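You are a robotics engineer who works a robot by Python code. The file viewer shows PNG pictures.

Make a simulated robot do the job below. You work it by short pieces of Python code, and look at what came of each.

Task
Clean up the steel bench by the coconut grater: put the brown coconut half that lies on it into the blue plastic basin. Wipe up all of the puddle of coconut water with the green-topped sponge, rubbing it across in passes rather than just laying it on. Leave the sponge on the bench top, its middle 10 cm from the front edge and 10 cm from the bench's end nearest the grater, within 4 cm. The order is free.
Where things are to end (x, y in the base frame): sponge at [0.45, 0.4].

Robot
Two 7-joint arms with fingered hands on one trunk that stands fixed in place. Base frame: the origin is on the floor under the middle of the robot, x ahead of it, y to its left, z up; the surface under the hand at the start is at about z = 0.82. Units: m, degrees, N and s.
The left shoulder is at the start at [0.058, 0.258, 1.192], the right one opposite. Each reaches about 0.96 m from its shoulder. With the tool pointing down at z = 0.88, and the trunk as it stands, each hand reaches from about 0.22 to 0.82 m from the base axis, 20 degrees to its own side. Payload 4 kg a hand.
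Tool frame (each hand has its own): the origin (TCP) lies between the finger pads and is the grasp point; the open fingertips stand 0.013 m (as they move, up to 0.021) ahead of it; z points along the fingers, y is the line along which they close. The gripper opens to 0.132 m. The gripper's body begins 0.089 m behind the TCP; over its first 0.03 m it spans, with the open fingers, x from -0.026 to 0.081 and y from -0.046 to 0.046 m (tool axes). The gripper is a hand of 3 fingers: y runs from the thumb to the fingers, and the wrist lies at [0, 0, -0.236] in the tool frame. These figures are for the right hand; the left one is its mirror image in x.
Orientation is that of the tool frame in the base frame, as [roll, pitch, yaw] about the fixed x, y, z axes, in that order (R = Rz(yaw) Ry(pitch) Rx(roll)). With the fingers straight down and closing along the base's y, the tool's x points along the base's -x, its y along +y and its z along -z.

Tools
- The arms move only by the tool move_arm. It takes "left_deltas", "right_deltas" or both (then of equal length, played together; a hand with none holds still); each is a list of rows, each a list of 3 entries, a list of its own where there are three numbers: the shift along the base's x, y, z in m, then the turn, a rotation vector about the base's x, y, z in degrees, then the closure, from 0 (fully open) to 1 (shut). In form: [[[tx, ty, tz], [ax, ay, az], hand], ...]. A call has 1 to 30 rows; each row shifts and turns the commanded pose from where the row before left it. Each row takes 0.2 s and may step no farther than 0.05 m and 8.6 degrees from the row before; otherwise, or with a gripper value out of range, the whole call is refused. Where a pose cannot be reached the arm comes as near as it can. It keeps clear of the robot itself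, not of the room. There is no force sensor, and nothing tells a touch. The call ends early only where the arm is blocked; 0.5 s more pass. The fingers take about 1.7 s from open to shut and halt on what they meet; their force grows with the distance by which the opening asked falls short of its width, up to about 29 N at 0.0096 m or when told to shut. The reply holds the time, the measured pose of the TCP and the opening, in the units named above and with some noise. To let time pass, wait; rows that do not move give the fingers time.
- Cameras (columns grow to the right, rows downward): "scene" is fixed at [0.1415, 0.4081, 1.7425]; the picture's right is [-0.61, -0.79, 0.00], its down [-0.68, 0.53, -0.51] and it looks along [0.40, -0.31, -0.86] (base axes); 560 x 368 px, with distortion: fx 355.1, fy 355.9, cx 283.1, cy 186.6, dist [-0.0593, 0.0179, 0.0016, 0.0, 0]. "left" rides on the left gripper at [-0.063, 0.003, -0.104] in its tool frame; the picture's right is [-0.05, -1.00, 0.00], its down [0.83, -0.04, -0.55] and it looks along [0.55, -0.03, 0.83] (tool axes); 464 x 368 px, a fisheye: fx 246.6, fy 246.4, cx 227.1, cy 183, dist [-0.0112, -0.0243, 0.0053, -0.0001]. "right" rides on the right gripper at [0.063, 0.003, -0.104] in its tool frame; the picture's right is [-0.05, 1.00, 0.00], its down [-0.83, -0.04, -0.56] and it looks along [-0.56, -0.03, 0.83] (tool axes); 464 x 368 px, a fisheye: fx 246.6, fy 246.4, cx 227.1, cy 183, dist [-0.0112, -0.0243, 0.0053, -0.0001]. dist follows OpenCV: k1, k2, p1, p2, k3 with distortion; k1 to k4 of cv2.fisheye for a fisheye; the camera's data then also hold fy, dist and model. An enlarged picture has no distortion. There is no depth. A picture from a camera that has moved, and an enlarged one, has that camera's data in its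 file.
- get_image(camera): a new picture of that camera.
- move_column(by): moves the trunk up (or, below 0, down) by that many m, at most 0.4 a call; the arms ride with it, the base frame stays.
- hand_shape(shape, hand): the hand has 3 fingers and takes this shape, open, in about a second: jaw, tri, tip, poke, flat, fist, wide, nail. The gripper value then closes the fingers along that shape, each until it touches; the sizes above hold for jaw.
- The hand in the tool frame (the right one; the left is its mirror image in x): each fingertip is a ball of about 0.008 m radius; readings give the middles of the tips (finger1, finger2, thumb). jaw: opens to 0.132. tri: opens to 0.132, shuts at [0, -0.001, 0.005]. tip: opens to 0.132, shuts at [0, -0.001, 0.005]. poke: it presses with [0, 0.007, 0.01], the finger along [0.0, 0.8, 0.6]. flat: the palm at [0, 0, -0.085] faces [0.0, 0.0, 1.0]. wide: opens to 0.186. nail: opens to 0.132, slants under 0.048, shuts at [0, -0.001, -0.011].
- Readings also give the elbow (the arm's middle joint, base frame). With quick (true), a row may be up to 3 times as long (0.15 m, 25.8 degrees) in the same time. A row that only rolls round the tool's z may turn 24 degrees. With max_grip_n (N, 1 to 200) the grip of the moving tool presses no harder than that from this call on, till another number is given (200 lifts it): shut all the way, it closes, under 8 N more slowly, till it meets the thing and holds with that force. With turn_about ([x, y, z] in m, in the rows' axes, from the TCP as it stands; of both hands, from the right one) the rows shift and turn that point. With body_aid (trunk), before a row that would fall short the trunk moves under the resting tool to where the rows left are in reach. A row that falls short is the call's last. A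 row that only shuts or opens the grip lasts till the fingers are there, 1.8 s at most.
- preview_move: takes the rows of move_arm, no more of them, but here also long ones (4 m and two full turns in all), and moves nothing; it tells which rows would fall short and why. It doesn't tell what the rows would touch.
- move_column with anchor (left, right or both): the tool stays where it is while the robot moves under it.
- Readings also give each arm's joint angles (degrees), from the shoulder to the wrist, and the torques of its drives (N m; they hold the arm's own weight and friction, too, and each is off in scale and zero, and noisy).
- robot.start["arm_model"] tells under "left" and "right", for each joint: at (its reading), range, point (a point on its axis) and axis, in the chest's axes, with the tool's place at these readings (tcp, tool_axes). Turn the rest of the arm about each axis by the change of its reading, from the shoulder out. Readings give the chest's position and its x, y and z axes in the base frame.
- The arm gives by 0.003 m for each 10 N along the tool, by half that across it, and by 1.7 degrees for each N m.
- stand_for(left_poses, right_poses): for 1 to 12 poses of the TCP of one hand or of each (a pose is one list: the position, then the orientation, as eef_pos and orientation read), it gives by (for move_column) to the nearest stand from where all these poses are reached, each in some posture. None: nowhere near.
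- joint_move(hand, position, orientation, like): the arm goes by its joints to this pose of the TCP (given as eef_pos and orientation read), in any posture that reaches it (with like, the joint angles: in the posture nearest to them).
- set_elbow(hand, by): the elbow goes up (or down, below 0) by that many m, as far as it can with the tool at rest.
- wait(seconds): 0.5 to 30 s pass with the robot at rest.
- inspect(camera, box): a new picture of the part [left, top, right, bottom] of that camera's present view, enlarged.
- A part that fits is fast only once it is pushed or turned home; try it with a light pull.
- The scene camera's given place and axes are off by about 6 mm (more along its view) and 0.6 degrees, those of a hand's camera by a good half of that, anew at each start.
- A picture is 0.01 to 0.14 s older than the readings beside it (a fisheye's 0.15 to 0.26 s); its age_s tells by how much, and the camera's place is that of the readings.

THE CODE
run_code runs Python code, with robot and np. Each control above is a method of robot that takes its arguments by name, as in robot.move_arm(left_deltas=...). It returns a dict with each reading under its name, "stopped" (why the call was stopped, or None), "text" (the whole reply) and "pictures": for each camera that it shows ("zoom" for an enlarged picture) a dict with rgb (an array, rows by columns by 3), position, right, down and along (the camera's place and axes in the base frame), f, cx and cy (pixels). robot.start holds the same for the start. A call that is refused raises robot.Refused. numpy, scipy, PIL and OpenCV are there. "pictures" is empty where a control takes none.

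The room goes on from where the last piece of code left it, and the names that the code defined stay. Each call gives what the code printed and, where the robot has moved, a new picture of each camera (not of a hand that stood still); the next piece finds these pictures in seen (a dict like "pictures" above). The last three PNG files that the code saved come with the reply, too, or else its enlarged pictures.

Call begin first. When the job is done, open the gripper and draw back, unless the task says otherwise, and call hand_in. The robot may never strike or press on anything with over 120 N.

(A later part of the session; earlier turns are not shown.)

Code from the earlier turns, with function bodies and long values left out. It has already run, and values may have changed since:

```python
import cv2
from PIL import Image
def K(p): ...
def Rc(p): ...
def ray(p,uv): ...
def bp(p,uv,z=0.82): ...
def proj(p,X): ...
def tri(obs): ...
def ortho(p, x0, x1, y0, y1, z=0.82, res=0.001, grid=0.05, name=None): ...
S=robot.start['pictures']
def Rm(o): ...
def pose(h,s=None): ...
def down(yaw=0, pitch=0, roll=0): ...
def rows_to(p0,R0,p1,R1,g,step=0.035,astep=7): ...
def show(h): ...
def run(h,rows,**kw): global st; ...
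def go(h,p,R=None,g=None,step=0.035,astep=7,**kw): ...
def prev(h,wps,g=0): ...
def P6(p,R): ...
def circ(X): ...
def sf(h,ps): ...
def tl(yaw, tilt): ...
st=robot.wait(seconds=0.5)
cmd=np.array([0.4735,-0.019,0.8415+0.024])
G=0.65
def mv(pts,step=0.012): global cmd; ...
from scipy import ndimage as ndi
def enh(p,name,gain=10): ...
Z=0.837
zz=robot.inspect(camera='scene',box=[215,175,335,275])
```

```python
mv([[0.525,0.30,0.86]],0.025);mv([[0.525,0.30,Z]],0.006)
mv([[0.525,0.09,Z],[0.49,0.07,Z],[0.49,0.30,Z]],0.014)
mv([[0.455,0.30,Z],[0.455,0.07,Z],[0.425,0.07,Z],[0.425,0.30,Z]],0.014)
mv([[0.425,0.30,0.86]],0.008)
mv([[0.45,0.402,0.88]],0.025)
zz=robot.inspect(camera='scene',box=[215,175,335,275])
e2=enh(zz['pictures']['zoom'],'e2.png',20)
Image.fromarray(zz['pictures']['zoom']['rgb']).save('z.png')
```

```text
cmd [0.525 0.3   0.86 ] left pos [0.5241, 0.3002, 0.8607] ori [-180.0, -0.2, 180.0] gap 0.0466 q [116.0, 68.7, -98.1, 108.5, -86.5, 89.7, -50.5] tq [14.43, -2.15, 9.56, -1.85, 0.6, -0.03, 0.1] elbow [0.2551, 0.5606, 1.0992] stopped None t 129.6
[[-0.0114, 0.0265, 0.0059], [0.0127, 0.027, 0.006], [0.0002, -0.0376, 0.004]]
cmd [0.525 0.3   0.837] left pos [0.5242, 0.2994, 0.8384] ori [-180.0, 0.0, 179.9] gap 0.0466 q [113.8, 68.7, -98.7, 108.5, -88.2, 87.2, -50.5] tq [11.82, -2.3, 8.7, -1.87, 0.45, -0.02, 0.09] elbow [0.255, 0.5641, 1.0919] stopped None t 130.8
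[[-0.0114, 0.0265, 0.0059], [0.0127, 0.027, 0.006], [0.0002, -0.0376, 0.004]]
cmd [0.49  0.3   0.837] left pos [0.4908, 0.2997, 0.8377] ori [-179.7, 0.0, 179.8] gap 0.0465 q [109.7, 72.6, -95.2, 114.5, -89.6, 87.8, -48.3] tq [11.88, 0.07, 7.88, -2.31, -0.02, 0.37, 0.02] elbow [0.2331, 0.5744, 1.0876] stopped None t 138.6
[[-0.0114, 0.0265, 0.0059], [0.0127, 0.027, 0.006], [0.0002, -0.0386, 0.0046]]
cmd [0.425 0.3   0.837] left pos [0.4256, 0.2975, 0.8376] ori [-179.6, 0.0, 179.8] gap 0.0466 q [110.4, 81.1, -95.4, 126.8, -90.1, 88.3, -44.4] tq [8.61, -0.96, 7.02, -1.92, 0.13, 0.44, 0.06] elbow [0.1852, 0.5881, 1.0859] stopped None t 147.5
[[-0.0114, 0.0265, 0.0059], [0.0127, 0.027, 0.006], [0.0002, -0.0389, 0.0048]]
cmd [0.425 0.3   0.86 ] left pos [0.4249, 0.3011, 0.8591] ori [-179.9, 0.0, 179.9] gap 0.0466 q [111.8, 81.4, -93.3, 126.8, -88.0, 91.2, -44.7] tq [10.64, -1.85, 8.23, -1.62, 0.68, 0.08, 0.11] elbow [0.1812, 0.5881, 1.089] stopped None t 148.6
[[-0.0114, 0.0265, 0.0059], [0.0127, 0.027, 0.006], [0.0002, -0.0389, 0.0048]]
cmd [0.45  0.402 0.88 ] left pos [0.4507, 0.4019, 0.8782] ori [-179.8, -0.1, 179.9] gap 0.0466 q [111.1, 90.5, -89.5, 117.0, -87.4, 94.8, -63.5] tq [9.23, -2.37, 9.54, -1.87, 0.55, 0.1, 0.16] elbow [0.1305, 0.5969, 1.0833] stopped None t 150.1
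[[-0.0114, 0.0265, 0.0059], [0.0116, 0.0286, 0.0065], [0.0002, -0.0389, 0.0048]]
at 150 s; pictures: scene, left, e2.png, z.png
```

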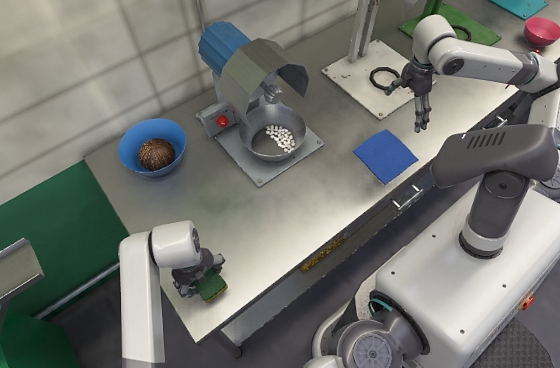

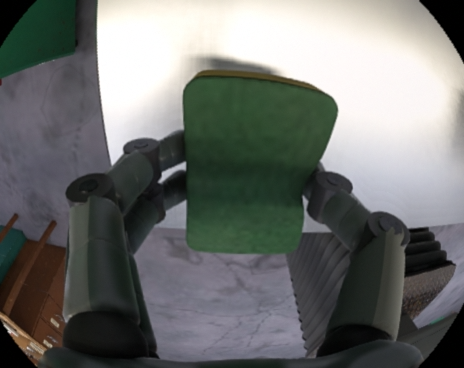

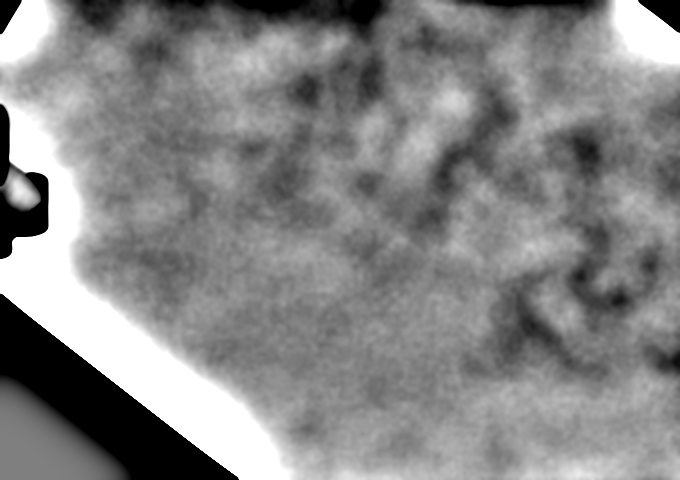

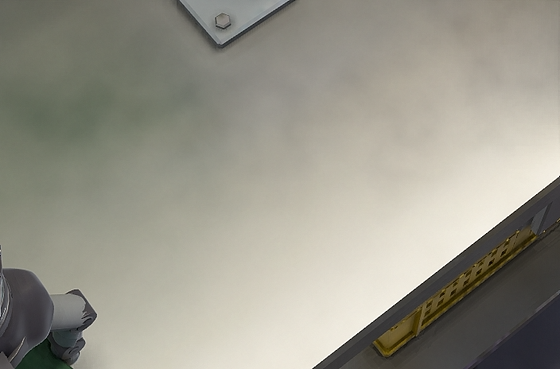

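```python
mv([[0.45,0.402,0.8415]],0.007)
run('left',[[[0,0,0],[0,0,0],0.48]]);run('left',[[[0,0,0],[0,0,0],0.2]]);show('left')
go('left',[0.45,0.402,0.90],down(0),step=0.015)
go('left',[0.52,0.39,1.0],down(0),g=0)
L7=robot.get_image(camera='left')['pictures']['left']
ortho(L7,0.3,0.65,0.0,0.55,z=0.849,res=0.0007,name='o1.png');
ortho(L7,0.3,0.65,0.0,0.55,z=0.82,res=0.0007,name='o2.png');
```

```text
cmd [0.45   0.402  0.8415] left pos [0.4495, 0.4025, 0.8417] ori [-179.9, -0.1, 179.9] gap 0.0466 q [107.3, 90.8, -91.4, 117.4, -90.1, 89.7, -63.5] tq [8.01, -1.16, 8.16, -1.28, 0.41, -0.09, 0.12] elbow [0.1251, 0.6005, 1.0805] stopped None t 151.5
[[-0.0114, 0.0265, 0.0059], [0.0116, 0.0286, 0.0065], [0.0002, -0.0389, 0.0048]]
left pos [0.4491, 0.4016, 0.8404] ori [-179.9, -0.1, 179.9] gap 0.1043 q [107.2, 90.9, -91.5, 117.5, -90.2, 89.5, -63.5] tq [8.17, -0.57, 8.51, -1.52, 0.66, 0.01, 0.11] elbow [0.1257, 0.5977, 1.0801] stopped None t 154.0
left pos [0.4505, 0.405, 0.9008] ori [-179.9, -0.1, 179.9] gap 0.1043 q [110.4, 90.4, -85.4, 116.6, -86.0, 97.8, -63.6] tq [8.93, -2.31, 8.56, -2.55, 0.64, 0.1, 0.08] elbow [0.1304, 0.5978, 1.0873] stopped None t 155.3
left pos [0.5201, 0.3887, 1.0022] ori [179.9, 0.1, -179.9] gap 0.1321 q [115.6, 74.2, -78.0, 99.8, -83.8, 110.2, -63.1] tq [13.06, -2.1, 8.69, -2.42, 0.47, 0.12, 0.05] elbow [0.217, 0.5747, 1.1098] stopped None t 156.4
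at 156 s; pictures: scene, left, o1.png, o2.png
```

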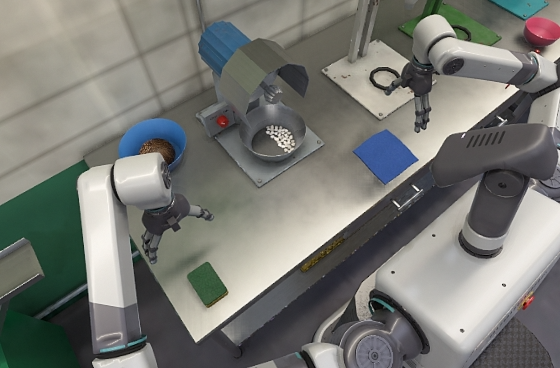

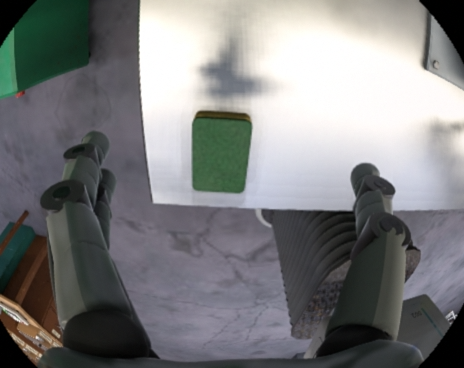

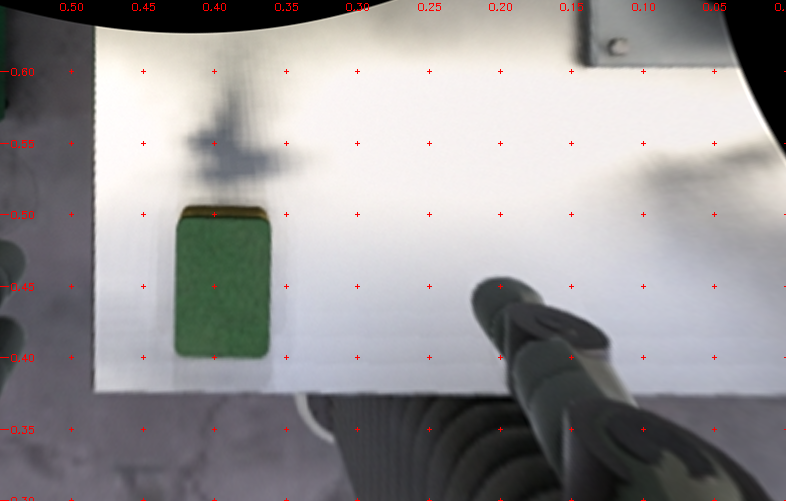

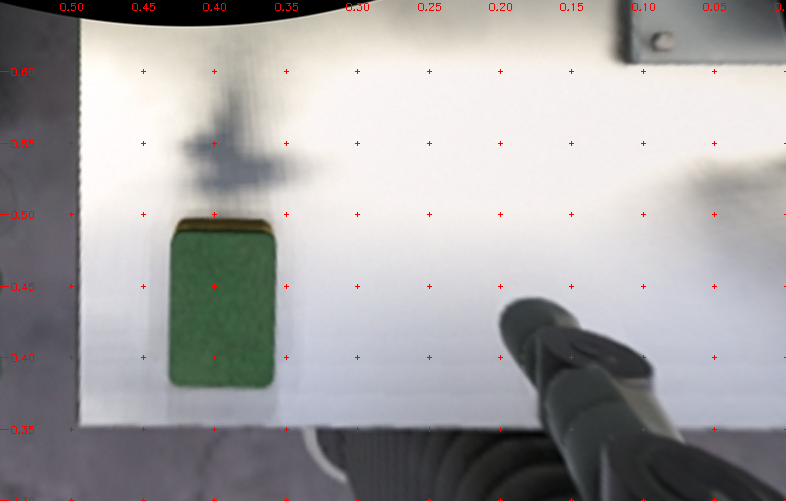

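```python
go('left',[0.50,0.55,1.02],down(0,5),g=0)
st=robot.wait(seconds=2)
F=robot.get_image(camera='scene')['pictures']['scene']
Image.fromarray(np.vstack([S['scene']['rgb'],F['rgb']]).astype(np.uint8)).resize((840,1104),Image.LANCZOS).save('cmp.png')
zf=robot.inspect(camera='scene',box=[100,90,340,320])['pictures']['zoom']
Image.fromarray(zf['rgb']).save('z.png')
```

```text
left pos [0.5013, 0.5501, 1.021] ori [180.0, 5.2, 179.8] gap 0.1321 q [114.6, 87.8, -72.8, 90.1, -90.0, 110.5, -87.9] tq [10.17, -3.57, 8.3, -1.77, 0.47, -0.04, 0.08] elbow [0.1462, 0.5945, 1.0956] stopped None t 158.4
at 160 s; pictures: scene, left, cmp.png, z.png
```

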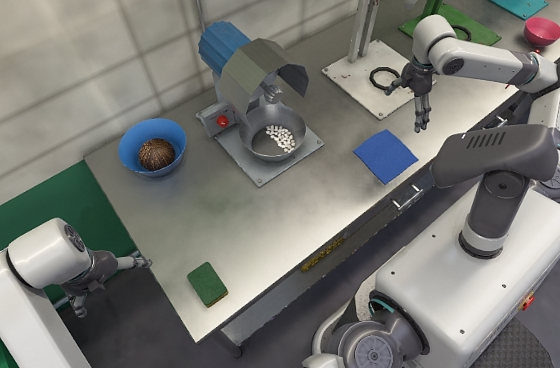

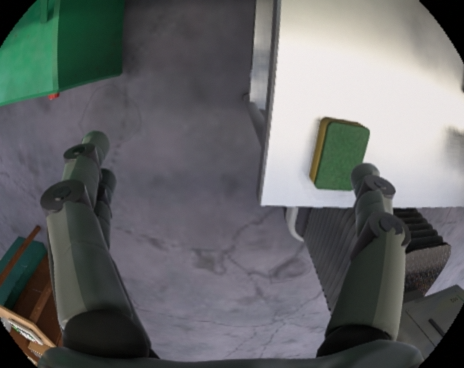

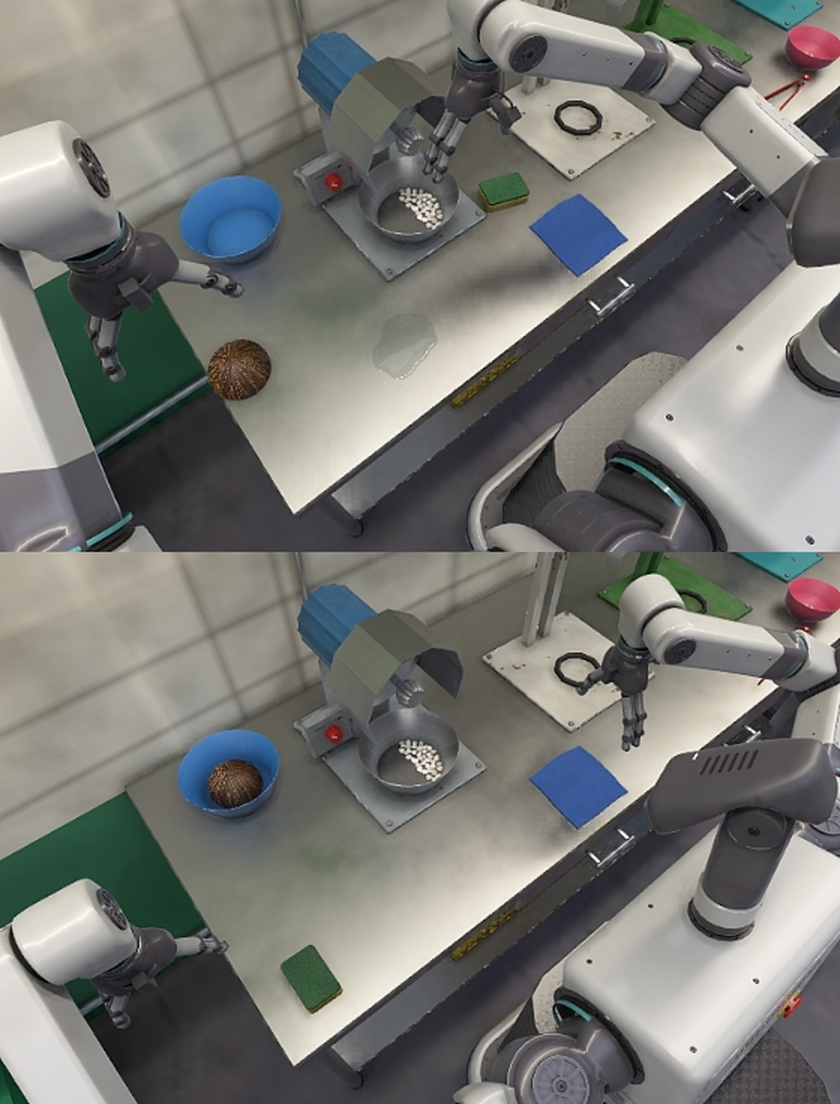

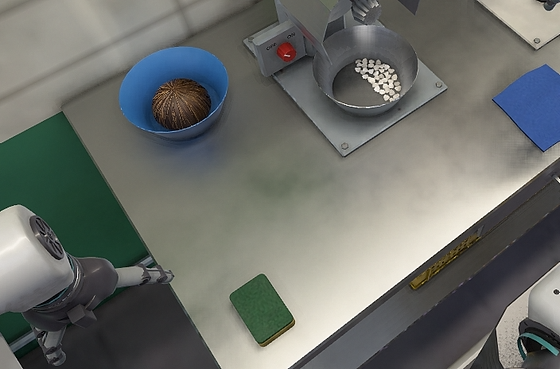

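```python
def rimfit(p):
    im=p['rgb'].astype(int);m=((im[...,2]-im[...,0])>45).astype(np.uint8)
    m[:105]=0;m[185:]=0;m[:,:105]=0;m[:,200:]=0
    c=max(cv2.findContours(m,cv2.RETR_EXTERNAL,cv2.CHAIN_APPROX_NONE)[0],key=cv2.contourArea)
    h=cv2.convexHull(c).reshape(-1,2);h=h[h[:,1]<160]
    return circ(bp(p,h,0.89))
print(rimfit(S['scene']),rimfit(F))
```

```text
(array([0.9046, 0.3136]), np.float64(0.10261828633449982), np.float64(0.0004661606855968057)) (array([0.9036, 0.3186]), np.float64(0.10242242061046074), np.float64(0.00043536541946561145))
at 160 s; pictures: none, as the robot has not moved
```

Request:
hand_in()

```text
Handed in.
```

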